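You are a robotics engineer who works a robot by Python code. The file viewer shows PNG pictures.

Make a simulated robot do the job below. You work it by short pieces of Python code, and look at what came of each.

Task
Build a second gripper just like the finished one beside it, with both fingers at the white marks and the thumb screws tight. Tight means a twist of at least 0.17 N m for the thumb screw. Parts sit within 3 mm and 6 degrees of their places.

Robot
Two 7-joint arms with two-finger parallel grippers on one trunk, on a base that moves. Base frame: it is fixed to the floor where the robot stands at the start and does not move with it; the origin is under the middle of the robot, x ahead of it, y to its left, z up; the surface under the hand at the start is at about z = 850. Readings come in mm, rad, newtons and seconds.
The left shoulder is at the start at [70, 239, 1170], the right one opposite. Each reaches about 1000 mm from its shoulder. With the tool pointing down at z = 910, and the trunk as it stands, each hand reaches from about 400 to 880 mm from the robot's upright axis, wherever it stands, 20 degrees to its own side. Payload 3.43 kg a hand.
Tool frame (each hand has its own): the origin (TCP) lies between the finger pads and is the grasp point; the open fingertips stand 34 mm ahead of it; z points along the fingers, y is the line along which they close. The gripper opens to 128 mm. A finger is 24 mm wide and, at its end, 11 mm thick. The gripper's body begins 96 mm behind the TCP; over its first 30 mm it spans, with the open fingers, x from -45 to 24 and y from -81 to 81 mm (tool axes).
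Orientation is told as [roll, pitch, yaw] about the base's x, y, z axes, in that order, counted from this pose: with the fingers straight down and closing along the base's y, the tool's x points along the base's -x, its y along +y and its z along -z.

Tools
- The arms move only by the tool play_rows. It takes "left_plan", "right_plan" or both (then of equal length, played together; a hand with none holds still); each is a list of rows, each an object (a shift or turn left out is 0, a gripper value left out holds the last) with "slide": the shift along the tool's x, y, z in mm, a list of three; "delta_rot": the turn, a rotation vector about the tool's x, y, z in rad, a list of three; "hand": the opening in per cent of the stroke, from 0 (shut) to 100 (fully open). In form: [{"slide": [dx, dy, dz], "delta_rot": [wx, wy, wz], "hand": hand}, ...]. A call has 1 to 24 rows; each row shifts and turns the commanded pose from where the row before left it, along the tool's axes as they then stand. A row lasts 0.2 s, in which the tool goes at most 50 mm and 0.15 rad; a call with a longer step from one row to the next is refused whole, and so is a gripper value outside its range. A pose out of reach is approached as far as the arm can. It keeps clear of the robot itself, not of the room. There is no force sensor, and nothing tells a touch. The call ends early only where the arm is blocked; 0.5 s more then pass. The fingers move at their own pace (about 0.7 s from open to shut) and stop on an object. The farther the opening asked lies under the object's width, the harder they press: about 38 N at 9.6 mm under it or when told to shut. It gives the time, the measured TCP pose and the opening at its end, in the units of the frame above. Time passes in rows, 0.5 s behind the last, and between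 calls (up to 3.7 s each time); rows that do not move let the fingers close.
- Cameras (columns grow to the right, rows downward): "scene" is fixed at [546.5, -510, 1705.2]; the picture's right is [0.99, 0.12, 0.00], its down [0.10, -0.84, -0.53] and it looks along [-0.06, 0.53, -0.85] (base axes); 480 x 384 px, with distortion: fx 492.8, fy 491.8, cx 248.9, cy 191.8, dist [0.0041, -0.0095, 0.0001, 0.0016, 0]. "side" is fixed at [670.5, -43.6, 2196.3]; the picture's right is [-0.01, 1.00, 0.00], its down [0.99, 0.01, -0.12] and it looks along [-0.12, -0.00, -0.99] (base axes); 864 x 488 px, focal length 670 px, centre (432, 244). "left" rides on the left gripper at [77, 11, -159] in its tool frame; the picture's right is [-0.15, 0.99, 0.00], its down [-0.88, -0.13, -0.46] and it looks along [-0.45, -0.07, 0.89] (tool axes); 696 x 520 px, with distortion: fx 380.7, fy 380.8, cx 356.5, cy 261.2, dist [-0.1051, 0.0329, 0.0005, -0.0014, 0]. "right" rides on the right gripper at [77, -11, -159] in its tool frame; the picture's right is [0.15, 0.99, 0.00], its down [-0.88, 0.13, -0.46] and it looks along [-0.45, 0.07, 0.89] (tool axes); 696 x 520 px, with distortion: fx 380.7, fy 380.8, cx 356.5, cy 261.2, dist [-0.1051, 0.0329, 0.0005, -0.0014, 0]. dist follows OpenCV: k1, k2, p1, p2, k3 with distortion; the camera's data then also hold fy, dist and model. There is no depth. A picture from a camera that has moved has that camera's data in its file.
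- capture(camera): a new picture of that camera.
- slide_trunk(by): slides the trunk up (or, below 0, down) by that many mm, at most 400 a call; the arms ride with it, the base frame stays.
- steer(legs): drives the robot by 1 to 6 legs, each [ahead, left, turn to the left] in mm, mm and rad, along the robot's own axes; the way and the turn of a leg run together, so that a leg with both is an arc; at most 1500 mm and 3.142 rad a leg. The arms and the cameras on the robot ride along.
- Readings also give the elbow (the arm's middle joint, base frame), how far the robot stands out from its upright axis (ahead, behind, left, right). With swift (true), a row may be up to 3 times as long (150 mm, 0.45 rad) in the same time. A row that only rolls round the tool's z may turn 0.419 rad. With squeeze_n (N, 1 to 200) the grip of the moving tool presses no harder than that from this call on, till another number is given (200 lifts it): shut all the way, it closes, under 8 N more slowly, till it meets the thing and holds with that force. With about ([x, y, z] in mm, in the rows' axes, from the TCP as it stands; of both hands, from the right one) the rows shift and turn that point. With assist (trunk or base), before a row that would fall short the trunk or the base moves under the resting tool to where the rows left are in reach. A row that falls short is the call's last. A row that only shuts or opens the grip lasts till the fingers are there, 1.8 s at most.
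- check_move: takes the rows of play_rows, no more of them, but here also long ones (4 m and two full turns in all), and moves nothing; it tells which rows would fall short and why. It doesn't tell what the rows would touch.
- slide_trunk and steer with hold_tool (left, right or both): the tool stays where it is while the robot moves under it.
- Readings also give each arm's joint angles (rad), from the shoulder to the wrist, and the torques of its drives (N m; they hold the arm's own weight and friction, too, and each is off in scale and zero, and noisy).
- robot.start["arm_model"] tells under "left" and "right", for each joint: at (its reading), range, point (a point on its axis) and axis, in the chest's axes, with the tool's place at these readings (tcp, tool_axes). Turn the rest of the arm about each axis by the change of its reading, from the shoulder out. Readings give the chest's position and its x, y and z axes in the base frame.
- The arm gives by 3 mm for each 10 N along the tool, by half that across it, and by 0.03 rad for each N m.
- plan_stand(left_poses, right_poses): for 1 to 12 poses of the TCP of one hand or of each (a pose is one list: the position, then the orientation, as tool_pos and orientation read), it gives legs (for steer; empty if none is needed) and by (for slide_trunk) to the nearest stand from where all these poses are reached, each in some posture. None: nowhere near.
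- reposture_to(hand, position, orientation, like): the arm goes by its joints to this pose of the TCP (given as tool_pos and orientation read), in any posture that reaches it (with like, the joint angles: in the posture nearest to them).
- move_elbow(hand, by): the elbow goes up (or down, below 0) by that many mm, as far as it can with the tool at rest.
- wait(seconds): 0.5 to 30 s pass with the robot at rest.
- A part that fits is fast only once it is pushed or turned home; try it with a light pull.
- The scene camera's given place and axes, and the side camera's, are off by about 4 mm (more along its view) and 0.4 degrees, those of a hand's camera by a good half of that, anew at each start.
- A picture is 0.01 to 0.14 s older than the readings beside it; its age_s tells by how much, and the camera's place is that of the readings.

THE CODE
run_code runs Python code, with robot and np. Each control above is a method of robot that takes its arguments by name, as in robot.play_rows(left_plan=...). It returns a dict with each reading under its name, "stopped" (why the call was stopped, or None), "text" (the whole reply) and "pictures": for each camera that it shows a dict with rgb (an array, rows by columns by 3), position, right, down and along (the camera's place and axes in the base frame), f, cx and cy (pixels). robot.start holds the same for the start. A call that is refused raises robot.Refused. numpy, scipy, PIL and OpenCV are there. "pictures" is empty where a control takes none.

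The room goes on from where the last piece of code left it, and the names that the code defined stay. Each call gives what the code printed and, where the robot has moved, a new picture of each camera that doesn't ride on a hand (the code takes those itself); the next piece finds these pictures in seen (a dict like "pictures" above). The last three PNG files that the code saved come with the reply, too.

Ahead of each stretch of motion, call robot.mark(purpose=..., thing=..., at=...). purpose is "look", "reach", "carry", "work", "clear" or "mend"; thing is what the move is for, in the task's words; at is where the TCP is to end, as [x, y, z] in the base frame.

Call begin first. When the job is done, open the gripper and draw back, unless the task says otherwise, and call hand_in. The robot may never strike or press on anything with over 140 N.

Request:
begin()

```text
The code runs in /workdir/runs/start0.
clock: 0.0
left_tool_pos: [592.9, 201.7, 1160.1]
left_orientation: [0.002, 0.001, 0.002]
left_grip_width: 128.1
left_joint angles: [1.756, 0.611, -1.213, 1.663, -1.361, 2.011, -2.016]
left_joint torques: [21.87, -2.12, 11.01, -2.56, -0.05, -0.01, 0.06]
left_elbow: [426.3, 461.3, 1248.9]
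right_tool_pos: [494.1, -170.6, 1206.6]
right_orientation: [0.0, 0.003, 0.0]
right_grip_width: 127.9
right_joint angles: [1.932, 0.635, -1.264, 1.895, -1.101, 1.946, -1.745]
right_joint torques: [17.55, -1.49, 3.62, -2.26, -0.06, 0.27, 0.13]
right_elbow: [406.7, -468.4, 1309.9]
trunk travel left (down, up): [-650.0, 290.0]
robot x, y, heading: [-1.5, 0.2, 0.002]
stands out: [648.0, 299.0, 543.0, 546.0]
chest position: [5.2, -0.7, 1168.7]
chest axes: [[1.0, 0.0, -0.0043], [0.0, 1.0, 0.0], [0.0043, 0.0, 1.0]]
at 0 s; pictures: scene, side
```

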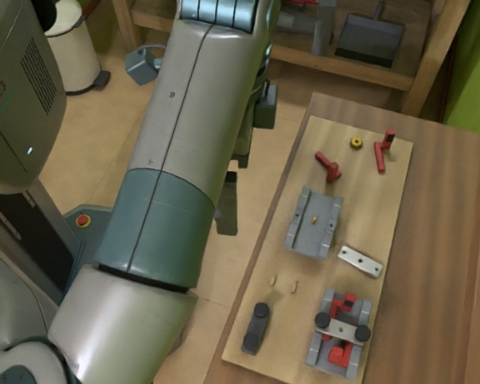

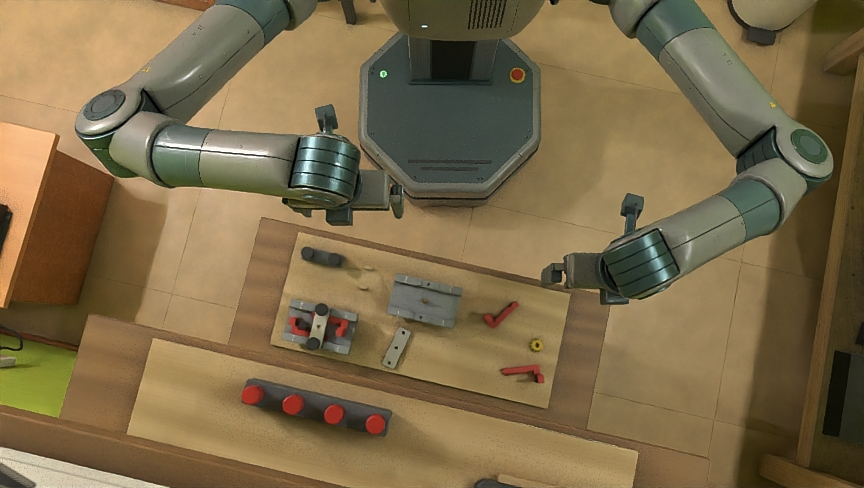

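```python
import numpy as np, cv2
from PIL import Image
print(robot.start.keys())
print(robot.start['arm_model'])
pics=robot.start['pictures']
for k,v in pics.items(): print(k,{a:b for a,b in v.items() if a!='rgb'})
def save(img,name,box=None,s=1):
    im=Image.fromarray(np.asarray(img).astype(np.uint8))
    if box: im=im.crop(box)
    if s!=1: im=im.resize((int(im.width*s),int(im.height*s)),Image.LANCZOS)
    im.save(name)
L0=robot.capture(camera='left'); R0=robot.capture(camera='right')
print(L0.keys()); print(L0['text'])
save(pics['side']['rgb'],'a.png',(260,220,580,420),4)
save(L0['pictures']['left']['rgb'],'l.png',None,1.5)
save(R0['pictures']['right']['rgb'],'r.png',None,1.5)
```

```text
dict_keys(['stopped', 'text', 'clock', 'left_tool_pos', 'left_orientation', 'left_grip_width', 'left_joint angles', 'left_joint torques', 'left_elbow', 'right_tool_pos', 'right_orientation', 'right_grip_width', 'right_joint angles', 'right_joint torques', 'right_elbow', 'trunk travel left (down, up)', 'robot x, y, heading', 'stands out', 'chest position', 'chest axes', 'pictures', 'arm_model'])
{'left': {'at': [1.75632, 0.61156, -1.21353, 1.66278, -1.36101, 2.01079, -2.01533], 'range': [[-1.15192, 2.96706], [-0.40143, 2.56563], [-2.56563, 2.56563], [0.03491, 2.51327], [-2.86234, 2.86234], [-2.00713, 2.00713], [-3.00197, 3.00197]], 'point': [[65.0, 163.3, 0.6], [65.0, 239.4, 0.7], [168.3, 313.2, 20.5], [424.5, 460.3, 81.4], [493.7, 388.8, 133.9], [582.2, 201.9, 232.0], [582.6, 201.9, 177.0]], 'axis': [[0.0, -1.0, 0.0], [-0.1887, 0.0, 0.982], [-0.804, -0.5742, -0.1545], [0.3739, -0.2862, -0.8822], [-0.3866, 0.8165, -0.4288], [0.9024, 0.4308, 0.0067], [-0.0074, -0.0001, 1.0]], 'slides': [False, False, False, False, False, False, False], 'tcp': [583.9, 201.9, -4.0], 'tool_axes': [[-1.0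, -0.0009, -0.0074], [-0.0009, 1.0, 0.0001], [0.0074, 0.0001, -1.0]]}, 'right': {'at': [1.93243, 0.6353, -1.26292, 1.89508, -1.10078, 1.94657, -1.74463], 'range': [[-1.15192, 2.96706], [-0.40143, 2.56563], [-2.56563, 2.56563], [0.03491, 2.51327], [-2.86234, 2.86234], [-2.00713, 2.00713], [-3.00197, 3.00197]], 'point': [[65.0, -163.3, 0.6], [65.0, -239.5, 0.6], [161.6, -315.7, 37.7], [400.7, -468.7, 139.9], [445.3, -380.4, 193.5], [481.6, -170.7, 277.8], [482.0, -170.7, 222.8]], 'axis': [[0.0, -1.0, 0.0], [0.3579, 0.0, -0.9338], [0.7516, -0.5934, 0.288], [-0.5089, -0.2439, 0.8255], [0.1583, 0.9162, 0.3682], [-0.9849, 0.1731, -0.0075], [0.0076, 0.0, -1.0]], 'slides': [False, False, False, False, False, False, False], 'tcp': [483.3, -170.6, 41.8], 'tool_axes': [[-1.0, 0.0001, -0.0076], [0.0001, 1.0, 0.0], [0.0076, 0.0, -1.0]]}}
scene {'position': array([ 546.5, -510. , 1705.2]), 'right': array([0.9925, 0.1223, 0.    ]), 'down': array([ 0.1038, -0.8421, -0.5293]), 'along': array([-0.0647,  0.5253, -0.8484]), 'f': 492.8, 'cx': 248.9, 'cy': 191.8, 'fy': 491.8, 'dist': array([ 0.0041, -0.0095,  0.0001,  0.0016,  0.    ]), 'model': 'radial', 'age_s': 0.124}
right {'position': array([ 417.3, -181.4, 1365.8]), 'right': array([-1.460e-01,  9.892e-01, -1.000e-04]), 'down': array([0.8808, 0.13  , 0.4553]), 'along': array([ 0.4504,  0.0663, -0.8904]), 'f': 380.7, 'cx': 356.5, 'cy': 261.2, 'fy': 380.8, 'dist': array([-0.1051,  0.0329,  0.0005, -0.0014,  0.    ]), 'model': 'radial', 'age_s': 0.131}
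left {'position': array([ 517.7,  214.6, 1320.6]), 'right': array([1.461e-01, 9.893e-01, 3.000e-04]), 'down': array([ 0.882 , -0.1304,  0.4529]), 'along': array([ 0.4481, -0.066 , -0.8915]), 'f': 380.7, 'cx': 356.5, 'cy': 261.2, 'fy': 380.8, 'dist': array([-0.1051,  0.0329,  0.0005, -0.0014,  0.    ]), 'model': 'radial', 'age_s': 0.123}
side {'position': array([ 670.5,  -43.6, 2196.3]), 'right': array([-0.0133,  0.9999,  0.    ]), 'down': array([ 0.9928,  0.0132, -0.1194]), 'along': array([-0.1194, -0.0016, -0.9928]), 'f': 670.4, 'cx': 432.0, 'cy': 244.0, 'age_s': 0.133}
dict_keys(['stopped', 'text', 'taken', 'pictures'])
taken
at 0 s; pictures: a.png, l.png, r.png
```

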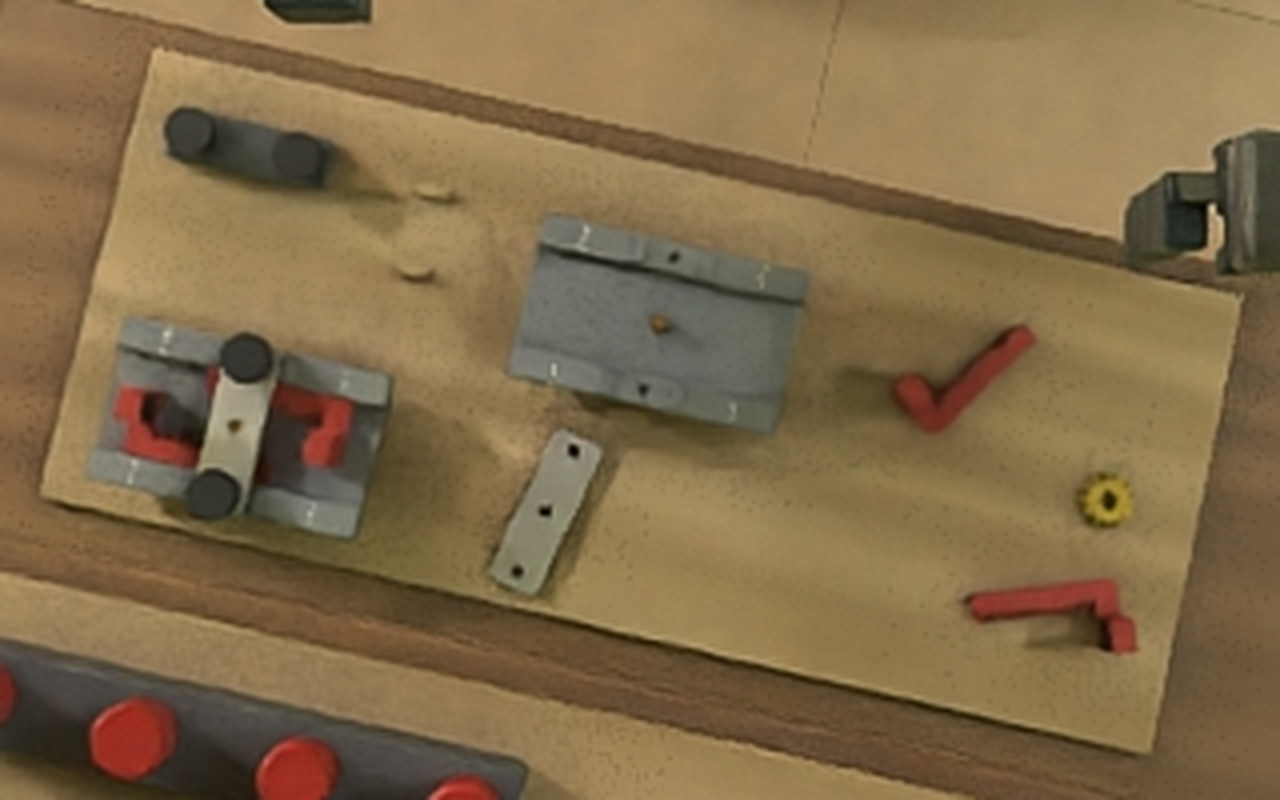

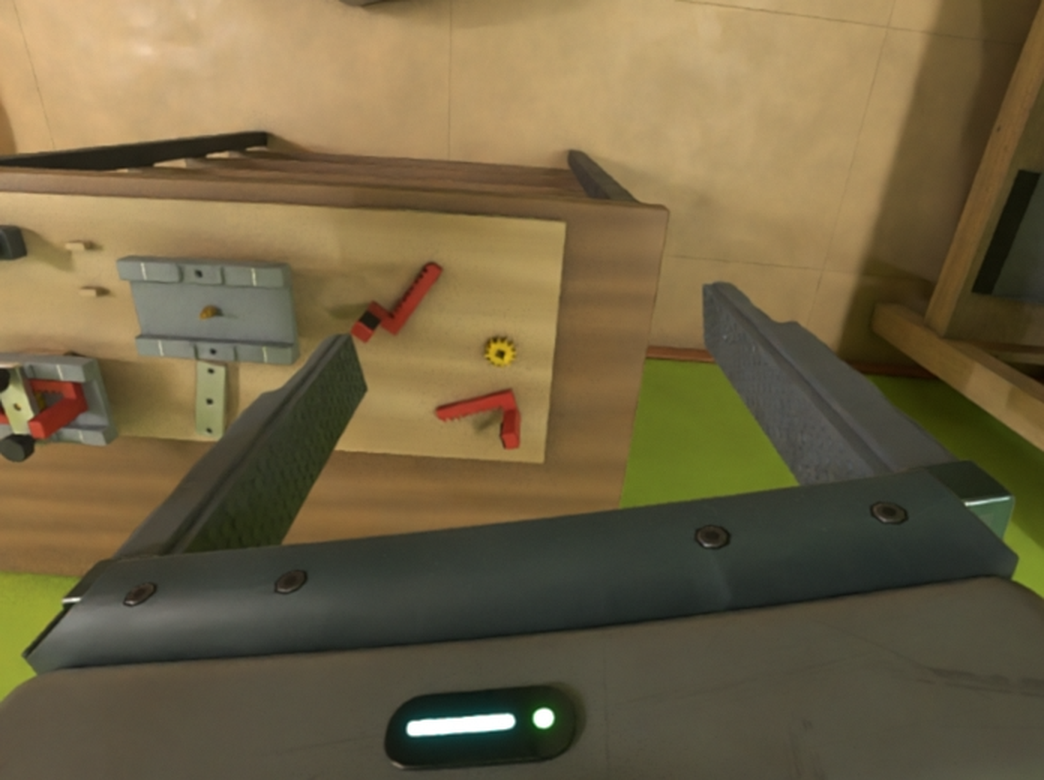

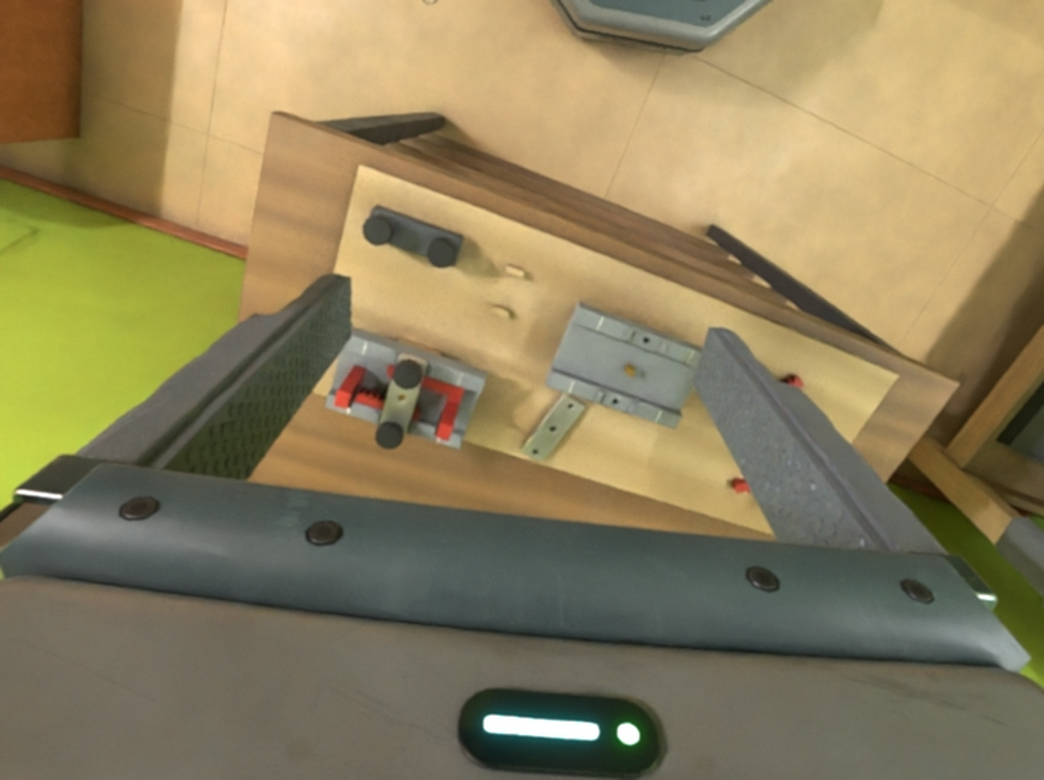

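```python
save(pics['scene']['rgb'],'a.png',(220,110,420,384),4.5)
save(L0['pictures']['left']['rgb'],'l.png',(0,130,380,320),4)
save(R0['pictures']['right']['rgb'],'r.png',(200,110,480,320),5)
```

```text
at 0 s; pictures: a.png, l.png, r.png
```

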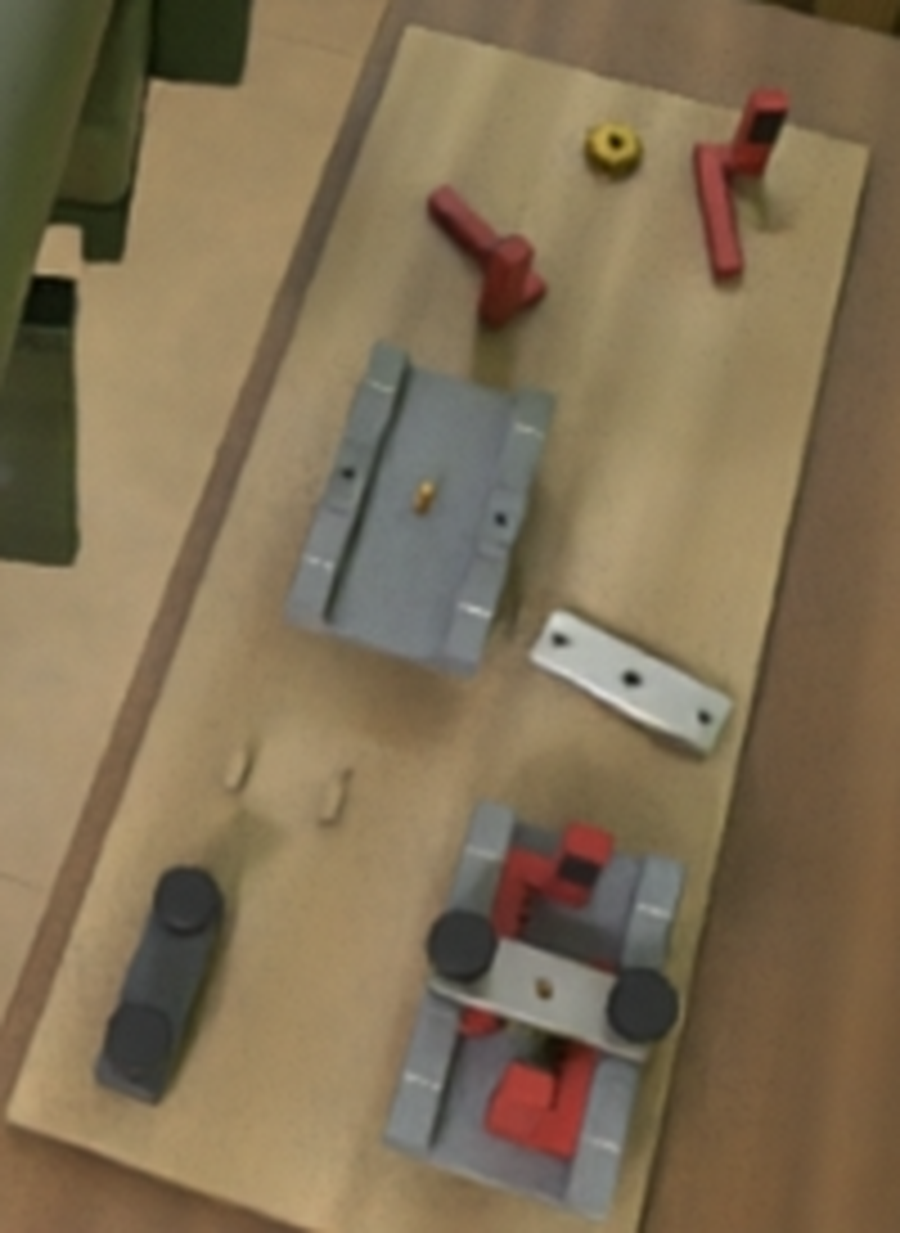

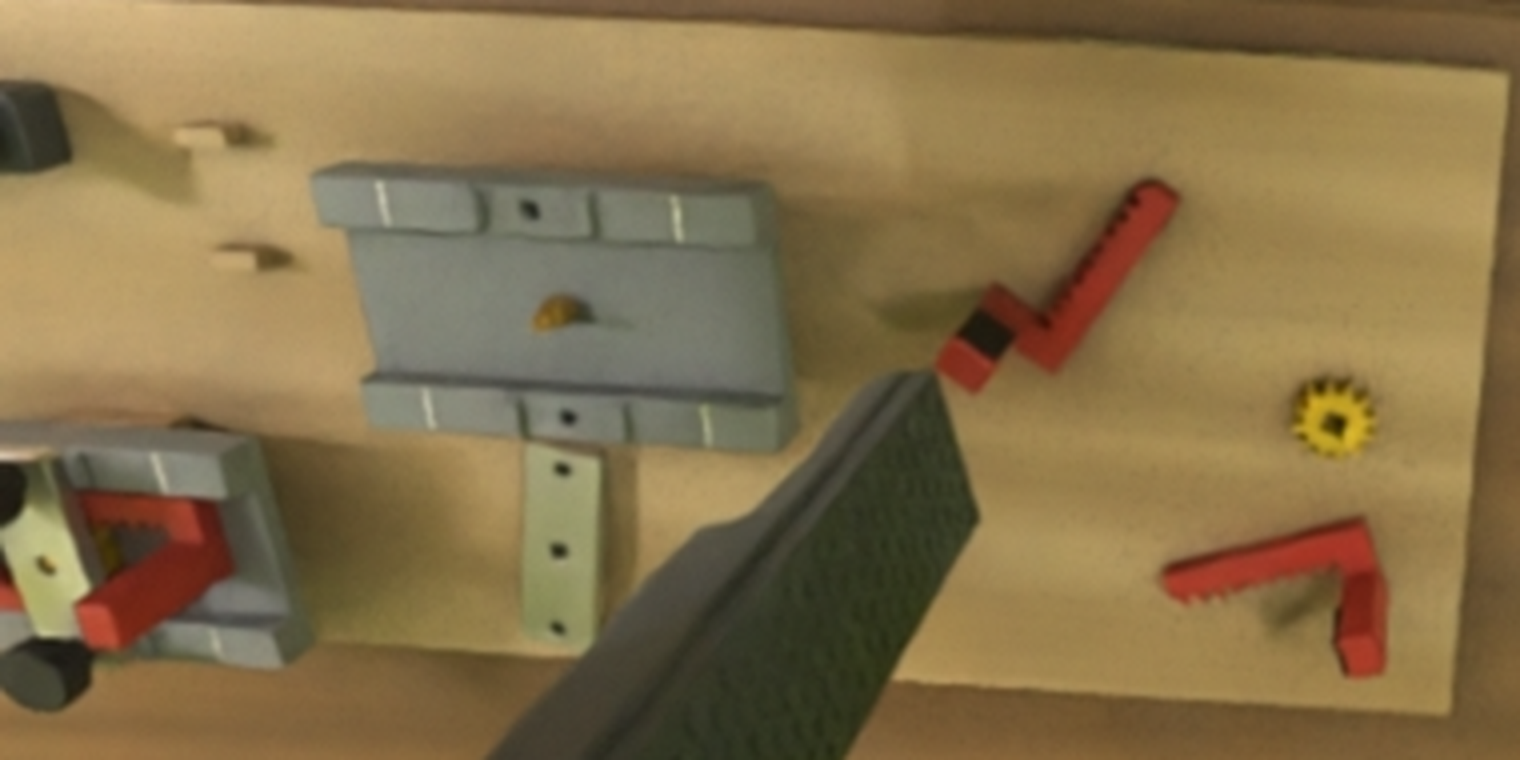

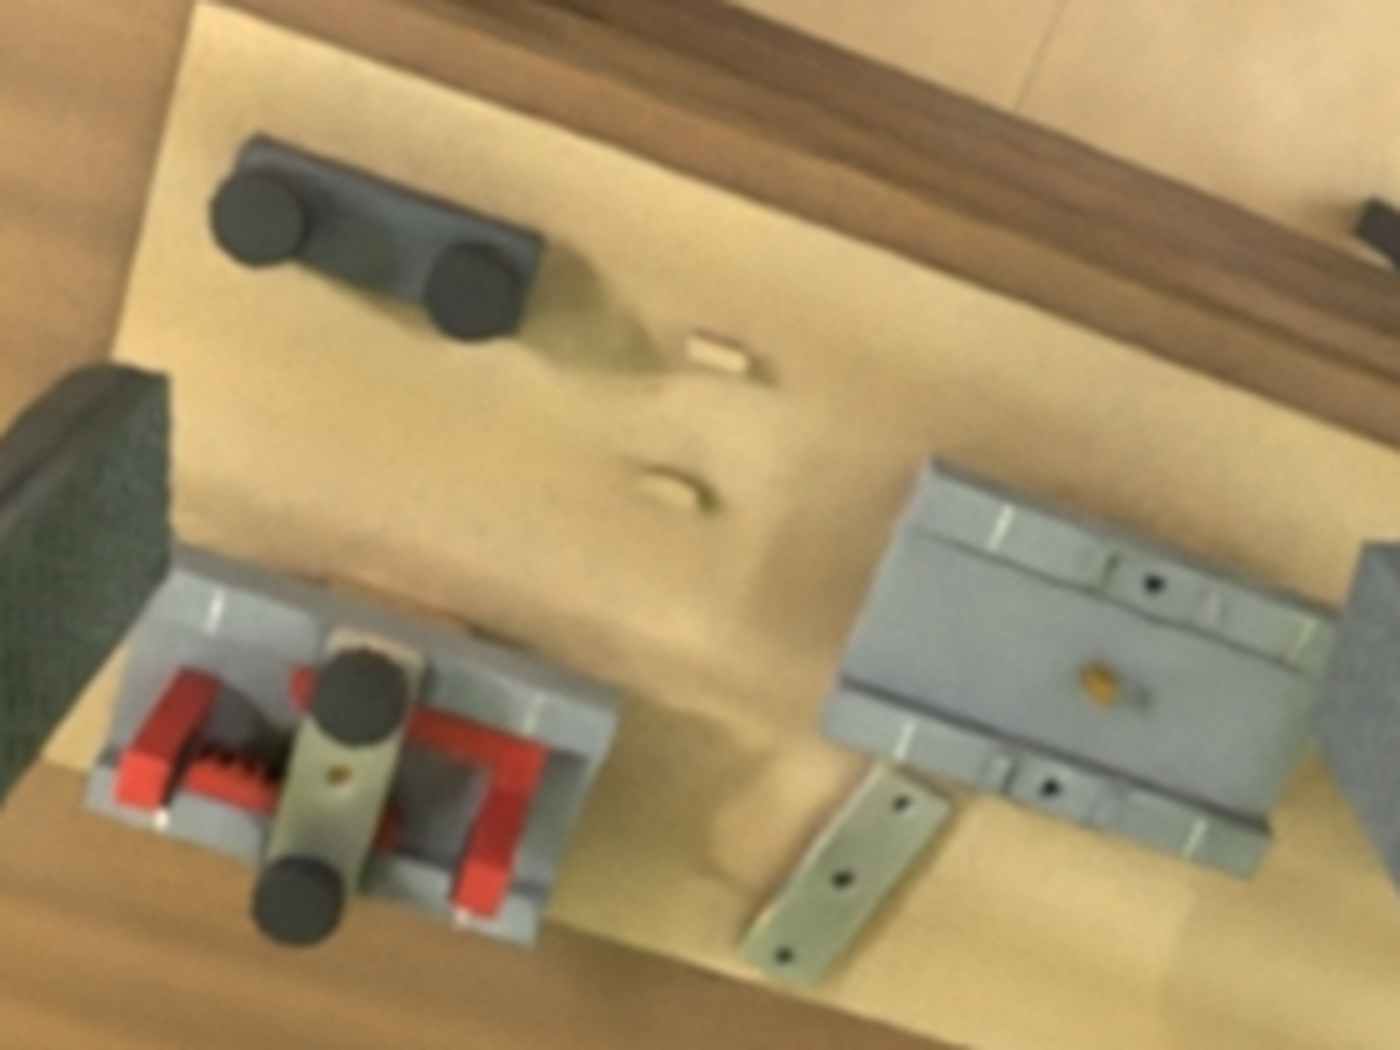

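```python
from scipy.spatial.transform import Rotation as Rot
from scipy.optimize import least_squares
def K(c): return np.array([[c['f'],0,c['cx']],[0,c.get('fy',c['f']),c['cy']],[0,0,1.]])
def D(c): return np.array(c.get('dist',np.zeros(5)),float)
def Rc(c):
    M=np.array([c['right'],c['down'],c['along']],float)
    u,s,vt=np.linalg.svd(M); return u@vt
def ray(c,uv):
    p=cv2.undistortPointsIter(np.array([[uv]],float),K(c),D(c),None,None,(3,100,1e-10))[0,0]
    d=Rc(c).T@np.array([p[0],p[1],1.]); return np.array(c['position'],float),d/np.linalg.norm(d)
def proj(c,P):
    P=np.atleast_2d(np.array(P,float)); Q=(P-np.array(c['position']))@Rc(c).T
    r=cv2.projectPoints(Q,np.zeros(3),np.zeros(3),K(c),D(c))[0][:,0]
    return r if len(r)>1 else r[0]
def onz(c,uv,z):
    o,d=ray(c,uv); return o+d*(z-o[2])/d[2]
def tri(obs):
    A=np.zeros((3,3));b=np.zeros(3)
    for c,uv in obs:
        o,d=ray(c,uv);M=np.eye(3)-np.outer(d,d);A+=M;b+=M@o
    P=np.linalg.solve(A,b)
    return P,[np.round(proj(c,P)-np.array(uv),1) for c,uv in obs]
np.set_printoptions(precision=2,suppress=True,linewidth=150)
cs=pics['side'];cc=pics['scene'];cl=L0['pictures']['left'];cr=R0['pictures']['right']
def un(o,s): return lambda x,y:(o[0]+(x+.5)/s-.5,o[1]+(y+.5)/s-.5)
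S=un((260,220),4);C=un((220,110),4.5);L=un((0,130),4);R=un((200,110),5)
F={
'holeN':[(cs,S(674,257)),(cc,C(347,472)),(cl,L(529,209)),(cr,R(1154,582))],
'holeF':[(cs,S(643,389)),(cc,C(501,519)),(cl,L(568,416)),(cr,R(1050,787))],
'pintop':[(cs,S(659,324)),(cc,C(427,487)),(cl,L(542,320)),(cr,R(1100,688))],
'strN':[(cs,S(573,450)),(cc,C(560,639)),(cl,L(562,468)),(cr,R(901,802))],
'strM':[(cs,S(545,511)),(cc,C(631,678)),(cl,L(558,550)),(cr,R(842,878))],
'strF':[(cs,S(517,571)),(cc,C(704,716)),(cl,L(557,627)),(cr,R(784,956))],
'gear':[(cs,S(1107,500)),(cc,C(615,142)),(cl,L(1334,425))],
'scrA':[(cs,S(189,132)),(cc,C(138,1035)),(cr,R(258,220))],
'scrB':[(cs,S(298,157)),(cc,C(187,895)),(cr,R(471,294))],
'mscrN':[(cs,S(246,357)),(cc,C(461,940)),(cr,R(358,699))],
'mscrF':[(cs,S(212,494)),(cc,C(643,1000)),(cr,R(297,902)),(cl,L(38,677))],
'mpin':[(cs,S(234,426)),(cc,C(544,987)),(cr,R(338,774)),(cl,L(45,565))],
'mkNL':[(cs,S(584,237)),(cc,C(320,564)),(cl,L(382,202)),(cr,R(1002,527))],
'mkNR':[(cs,S(764,276)),(cc,C(380,385)),(cl,L(677,218)),(cr,R(1305,637))],
'mkFL':[(cs,S(554,372)),(cc,C(475,610)),(cl,L(429,408)),(cr,R(905,741))],
'mkFR':[(cs,S(732,411)),(cc,C(529,430)),(cl,L(707,425)),(cr,R(1197,839))],
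'brdNR':[(cs,S(1243,294)),(cc,C(408,27)),(cl,L(1508,73))],
'brdFR':[(cs,S(1151,752)),(cc,C(868,147)),(cl,L(1449,714))],
'brdNL':[(cs,S(155,48)),(cc,C(8,1117)),(cr,R(198,2))],
}
for k,v in F.items(): print(k,*tri(v))
```

```text
holeN [586.67 -54.83 903.92] [array([-1.4, -3.1]), array([3.6, 1.5]), array([ 0.5, -1.6]), array([2.8, 1.1])]
holeF [650.29 -68.85 903.35] [array([-1.4, -3. ]), array([3.5, 1.5]), array([ 0.6, -1.1]), array([3., 1.])]
pintop [618.58 -61.62 907.59] [array([-1.4, -3.4]), array([3.1, 2.2]), array([ 0.7, -1.3]), array([3.6, 2.2])]
strN [ 679.99 -103.14  867.71] [array([-1.2, -3. ]), array([3. , 1.8]), array([ 0.5, -0.6]), array([3. , 1.1])]
strM [ 709.29 -116.66  867.48] [array([-1.4, -3.3]), array([3.2, 1.6]), array([ 0.9, -0.9]), array([2.6, 1.4])]
strF [ 738.73 -129.85  867.88] [array([-1.4, -3.2]), array([3.3, 1.5]), array([ 0.8, -0.7]), array([2.8, 1. ])]
gear [700.72 159.12 873.93] [array([-0.8, -3. ]), array([3.3, 0.1]), array([ 1.2, -1.1])]
scrA [ 527.59 -292.18  895.98] [array([-1.2, -3.4]), array([3.5, 1.2]), array([3. , 0.8])]
scrB [ 539.25 -238.5   894.93] [array([-1.1, -3.3]), array([3.2, 1.5]), array([3.1, 1. ])]
mscrN [ 637.79 -254.67  929.29] [array([-1. , -3.2]), array([3.3, 1.7]), array([3.2, 0.8])]
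mscrF [ 701.47 -268.48  930.16] [array([-1.1, -3.4]), array([3.3, 1.7]), array([2.9, 1.4]), array([ 0.6, -0.5])]
mpin [ 669.98 -262.33  912.76] [array([-1.1, -3.3]), array([3.4, 1.5]), array([2.7, 1.1]), array([ 0.4, -0.5])]
mkNL [577.8  -98.16 903.98] [array([-1.2, -3. ]), array([3.1, 1.2]), array([ 0.7, -1. ]), array([2.2, 1.1])]
mkNR [596.23 -11.37 904.63] [array([-1.4, -2.6]), array([2.8, 1.4]), array([ 0.8, -1.8]), array([2.5, 1.5])]
mkFL [ 641.55 -111.59  904.26] [array([-1.3, -3.7]), array([3.7, 1.4]), array([ 1. , -0.4]), array([2.7, 0.8])]
mkFR [660.05 -25.48 904.25] [array([-1.1, -3.1]), array([3.3, 1.4]), array([ 0.9, -0.8]), array([2.2, 0.9])]
brdNR [600.27 228.15 862.81] [array([-1.1, -2.3]), array([3.1, 0. ]), array([ 1.3, -2.3])]
brdFR [822.17 180.19 863.25] [array([-1.5, -3. ]), array([ 3.3, -0.2]), array([ 1.8, -1.1])]
brdNL [ 482.16 -317.99  861.17] [array([-1.5, -3.1]), array([3.4, 0.7]), array([2.8, 0.6])]
at 0 s; pictures: none, as the robot has not moved
```

```python
R0m=np.diag([-1.,1,-1])
def Rtool(o): return Rot.from_euler('xyz',o).as_matrix()@R0m
def Ry(deg): return Rtool([0,0,np.radians(deg)])
state={'last':robot.start}
cmd={h:(np.array(robot.start[h+'_tool_pos'],float),Rtool(robot.start[h+'_orientation'])) for h in('left','right')}
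def meas(h):
    r=state['last'];return np.array(r[h+'_tool_pos'],float),Rtool(r[h+'_orientation'])
def rows_from(h,poses,grips=None):
    p,Rm=cmd[h];rows=[]
    for i,(q,Q) in enumerate(poses):
        row={'slide':[float(x) for x in Rm.T@(q-p)],'delta_rot':[float(x) for x in Rot.from_matrix(Rm.T@Q).as_rotvec()]}
        if grips is not None and grips[i] is not None: row['hand']=float(np.clip(grips[i]/1.28,0,100))
        rows.append(row);p,Rm=q,Q
    return rows
def path(h,way,Q=None,n=None,v=32.,w=0.11,rot_span=(0,1),r=0.):
    # smooth path through way points (corners rounded), eased in and out
    p,Rm=cmd[h];Q=Rm if Q is None else Q
    pts=np.array([p]+[np.array(x,float) for x in way])
    dense=[pts[0]]
    for i in range(1,len(pts)-1):
        a,b,c=pts[i-1],pts[i],pts[i+1]
        la,lc=np.linalg.norm(b-a),np.linalg.norm(c-b)
        ra,rc=min(r,la*(1 if i==1 else .5)*.99),min(r,lc*(1 if i==len(pts)-2 else .5)*.99)
        A=b+(a-b)/max(la,1e-9)*ra;Cc=b+(c-b)/max(lc,1e-9)*rc
        for t in np.linspace(0,1,12): dense.append((1-t)**2*A+2*t*(1-t)*b+t*t*Cc)
    dense.append(pts[-1]);dense=np.array(dense)
    s=np.r_[0,np.cumsum(np.linalg.norm(np.diff(dense,axis=0),axis=1))]
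    rv=Rot.from_matrix(Rm.T@Q).as_rotvec()
    if n is None: n=int(max(1,np.ceil(1.3*s[-1]/v),np.ceil(1.3*np.linalg.norm(rv)/w/(rot_span[1]-rot_span[0]))))
    out=[]
    for t in np.arange(1,n+1)/n:
        e=.5*t+.5*(3*t*t-2*t**3)
        q=np.array([np.interp(e*s[-1],s+np.arange(len(s))*1e-9,dense[:,k]) for k in range(3)]) if s[-1]>1e-6 else pts[-1]
        f=np.clip((e-rot_span[0])/(rot_span[1]-rot_span[0]),0,1)
        out.append((q,Rm@Rot.from_rotvec(rv*f).as_matrix()))
    return out
def show(r,hs=('left','right')):
    if r.get('stopped'): print('STOPPED',r['stopped'])
    for h in hs:
        p,Rm=meas(h);q,Q=cmd[h]
        print(h,'t',r['clock'],'pos',p,'ori',np.degrees(r[h+'_orientation']),'w',r[h+'_grip_width'],'err',p-q,'rerr',np.degrees(Rot.from_matrix(Rm@Q.T).as_rotvec()),'\n  q',np.array(r[h+'_joint angles']),'tau',np.array(r[h+'_joint torques']))
log=[]
def play(left=None,right=None,gl=None,gr=None,quiet=False,**kw):
    a={}
    def G(g,n): return g if isinstance(g,list) else [g]+[None]*(n-1)
    if left is not None: a['left_plan']=rows_from('left',left,G(gl,len(left)))
    if right is not None: a['right_plan']=rows_from('right',right,G(gr,len(right)))
    r=robot.play_rows(**a,**kw);state['last']=r;log.append(r)
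    for h,pl in(('left',left),('right',right)):
        if pl is not None: cmd[h]=pl[-1] if not r.get('stopped') else meas(h)
    if not quiet or r.get('stopped'): show(r,[h for h,pl in(('left',left),('right',right)) if pl is not None])
    return r
P={'l0':dict(cl,hand='left',tool=meas('left')),'r0':dict(cr,hand='right',tool=meas('right')),'s0':dict(cs,hand='side'),'c0':dict(cc,hand='scene')}
def snap(cam,name):
    c=robot.capture(camera=cam)['pictures'][cam];c=dict(c,hand=cam)
    if cam in('left','right'): c['tool']=meas(cam)
    P[name]=c;return c
pl=path('left',[[701,159,965]],Ry(-12),n=11);pr=path('right',[[735,-295,970]],Ry(-12),n=11)
print(robot.check_move(left_plan=rows_from('left',pl),right_plan=rows_from('right',pr))['text'])
```

```text
every row is in reach
at 0 s; pictures: scene, side
```

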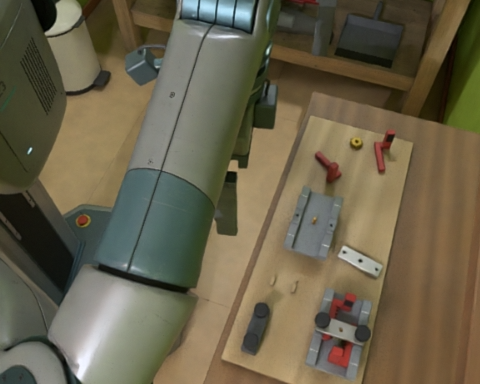

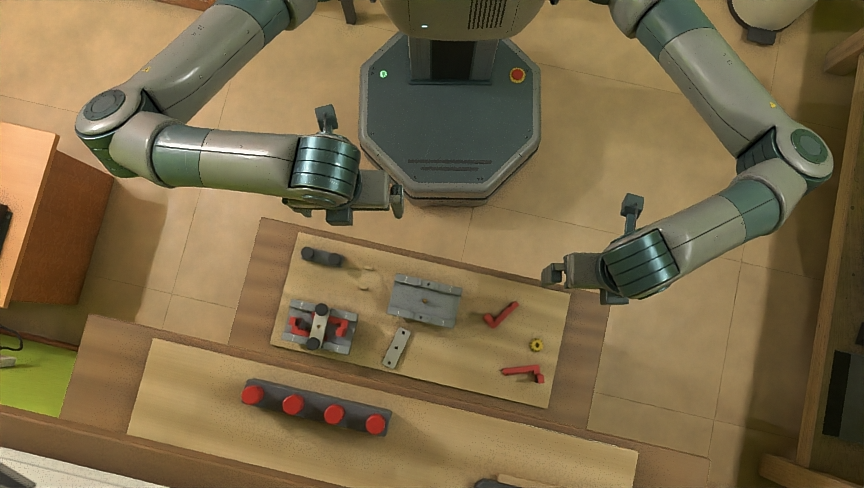

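```python
robot.mark(purpose='reach',thing='pinion (left hand); right hand waits by the finished gripper',at=[701,159,965])
r=play(pl,pr,gl=52)
snap('left','l1');snap('right','r1')
save(P['l1']['rgb'],'l.png',None,2);save(P['r1']['rgb'],'r.png',None,2)
```

```text
left t 3.7 pos [701.  160.1 967. ] ori [  0.    0.  -12.2] w 51.8 err [0.  1.1 2. ] rerr [-0.  -0.  -0.2] 
  q [ 1.64  0.48 -1.59  1.4  -1.52  1.59 -2.43] tau [25.66 -0.62 11.52 -2.52  0.06 -0.01 -0.02]
right t 3.7 pos [ 734.7 -294.8  971.4] ori [  0.06   0.   -12.15] w 127.9 err [-0.3  0.2  1.4] rerr [ 0.06 -0.01 -0.15] 
  q [ 1.67  0.62 -1.65  1.25 -1.49  1.57 -2.31] tau [22.14 -0.36  4.76  0.24 -0.03  0.4   0.1 ]
at 4 s; pictures: scene, side, l.png, r.png
```

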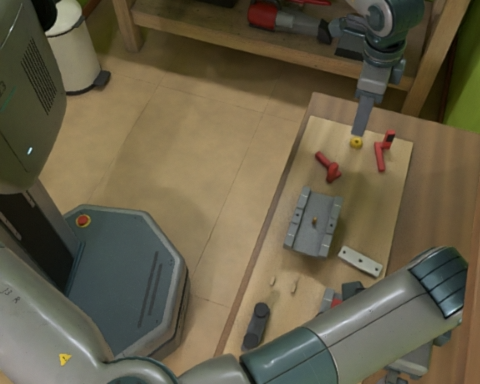

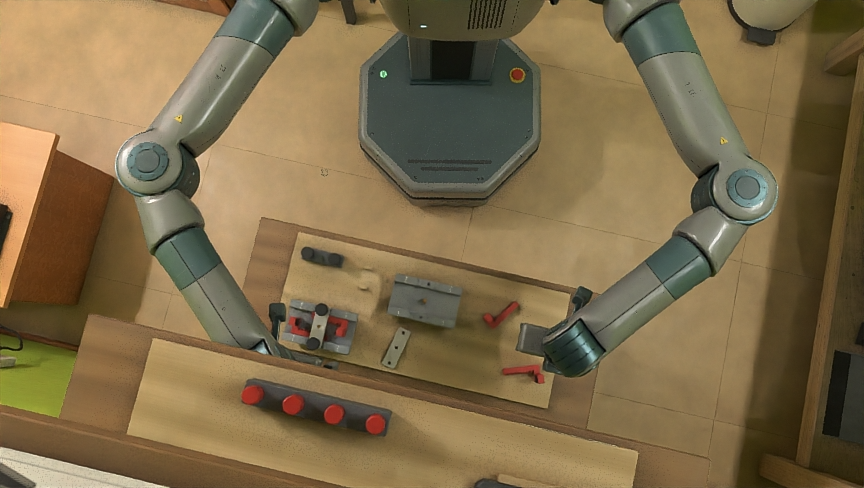

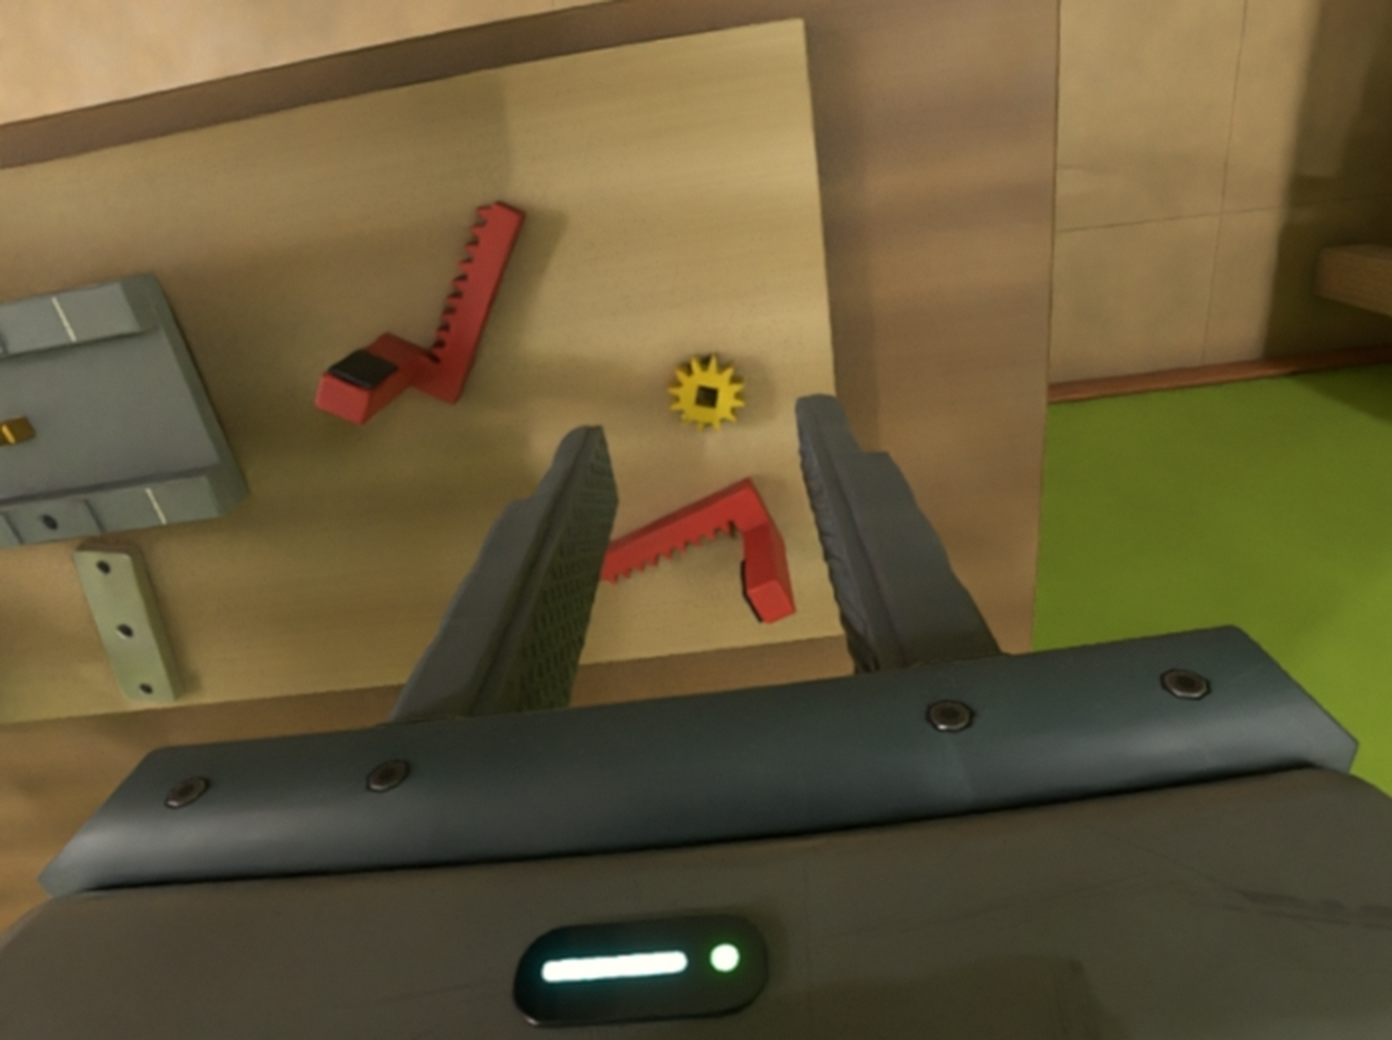

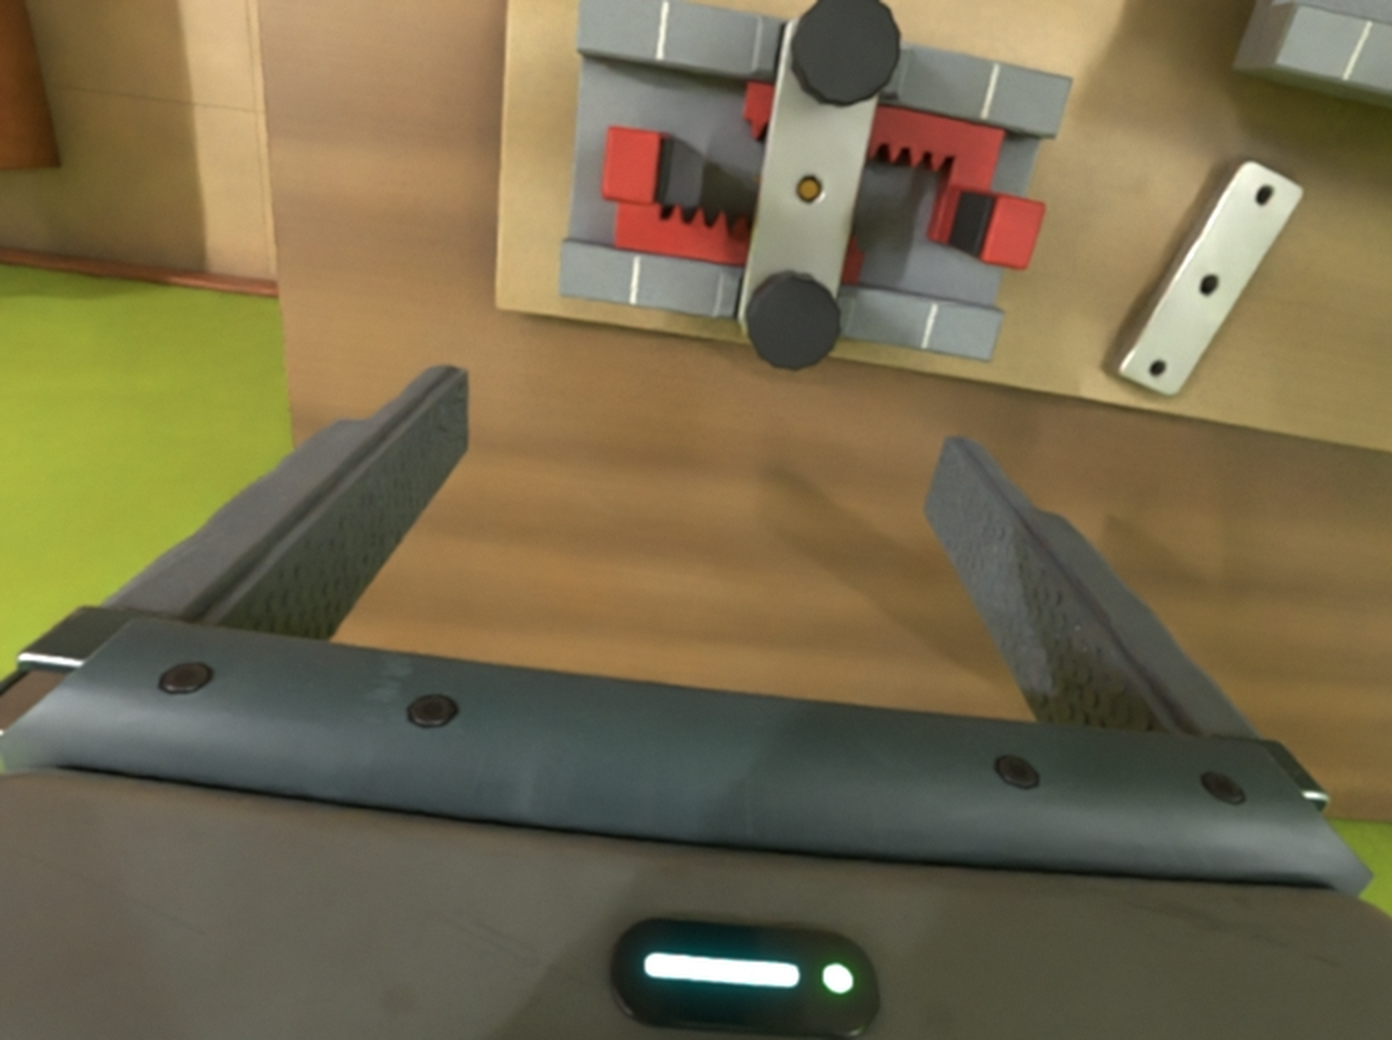

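```python
P['s1']=dict(seen['side'],hand='side');P['c1']=dict(seen['scene'],hand='scene')
save(P['s1']['rgb'],'a.png',(0,270,760,488),2)
for z in (1250,1300,1350,1400,1450,1500,1600,1700):
    a=onz(cs,(88,315),z);b=onz(cs,(710,458),z)
    pts=np.array([a+(b-a)*t for t in np.linspace(0,1,50)]);uv=proj(cc,pts)
    vis=((uv[:,0]<480)&(uv[:,1]>0)&(uv[:,1]<384)).sum()
    print(z,a,b,np.linalg.norm(a-b),vis)
# wall foot
for c,uv in((P['l1'],(1050/2,385/2)),(P['l1'],(1390/2,348/2)),(P['r1'],(0,250/2)),(P['r1'],(275/2,282/2))): print(onz(c,uv,0))
d=np.abs(P['s1']['rgb'].astype(int)-cs['rgb'].astype(int)).sum(2)
save(np.clip(d*2,0,255),'d.png',(0,270,760,488),2)
```

```text
1250 [ 663.51 -526.66 1250.  ] [ 846.72  339.4  1250.  ] 885.2265162843363 29
1300 [ 663.88 -501.14 1300.  ] [ 837.41  319.16 1300.  ] 838.4534783320836 21
1350 [ 664.25 -475.62 1350.  ] [ 828.1   298.92 1350.  ] 791.6804403798308 13
1400 [ 664.61 -450.09 1400.  ] [ 818.79  278.69 1400.  ] 744.9074024275781 5
1450 [ 664.98 -424.57 1450.  ] [ 809.48  258.45 1450.  ] 698.1343644753252 0
1500 [ 665.35 -399.04 1500.  ] [ 800.17  238.21 1500.  ] 651.3613265230725 0
1600 [ 666.09 -348.   1600.  ] [ 781.55  197.74 1600.  ] 557.815250618567 0
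1700 [ 666.83 -296.95 1700.  ] [ 762.92  157.27 1700.  ] 464.2691747140614 0
[1130.05  562.62    0.  ]
[1257.57 1109.13    0.  ]
[  705.93 -1360.91     0.  ]
[ 791.91 -946.56    0.  ]
at 4 s; pictures: a.png, d.png
```

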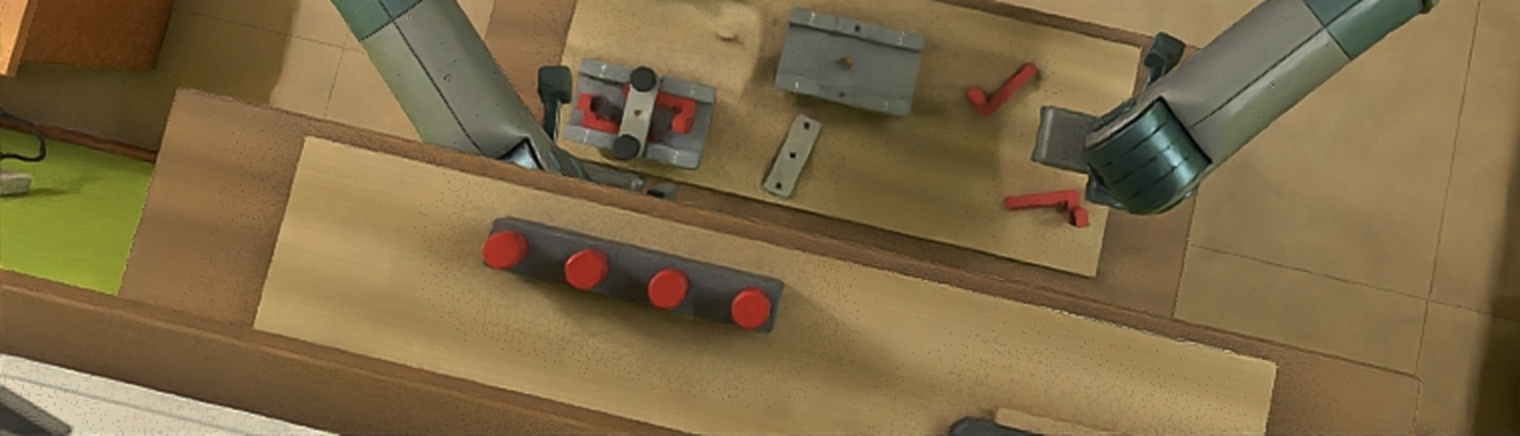

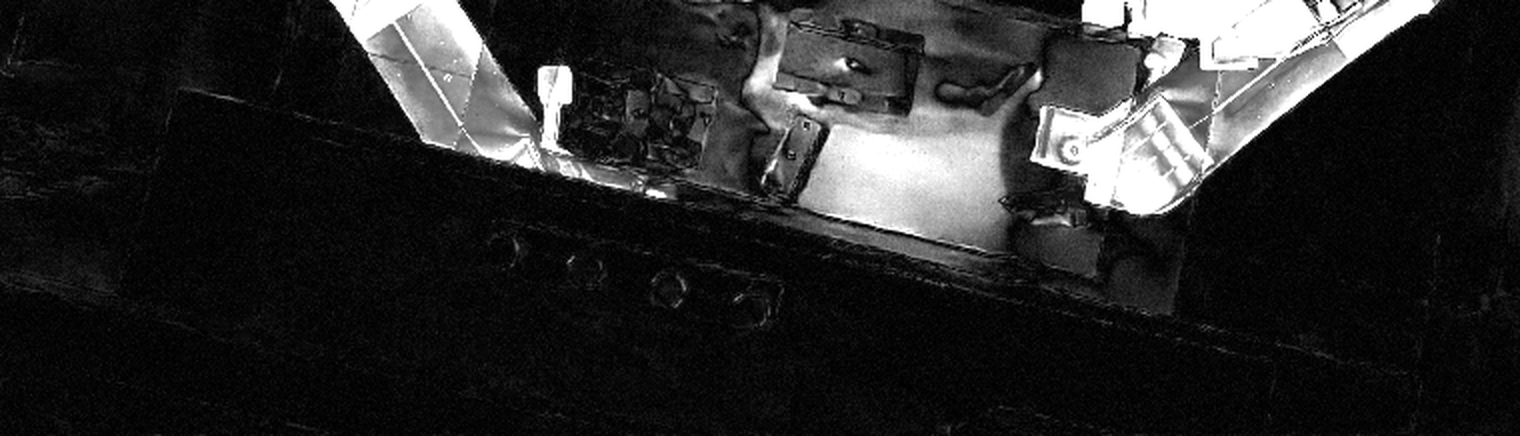

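```python
def crop(n,box,s,name,gamma=1.0):
    im=P[n]['rgb'][box[1]:box[3],box[0]:box[2]].astype(np.float32)/255
    im=cv2.resize(im,None,fx=s,fy=s,interpolation=cv2.INTER_CUBIC)
    save(np.clip(im,0,1)**gamma*255,name)
crop('r1',(270,0,550,195),5.5,'a.png',.8)
crop('l1',(140,80,420,330),5,'b.png',.8)
crop('r1',(530,0,696,210),6,'c.png',.8)
```

```text
at 4 s; pictures: a.png, b.png, c.png
```

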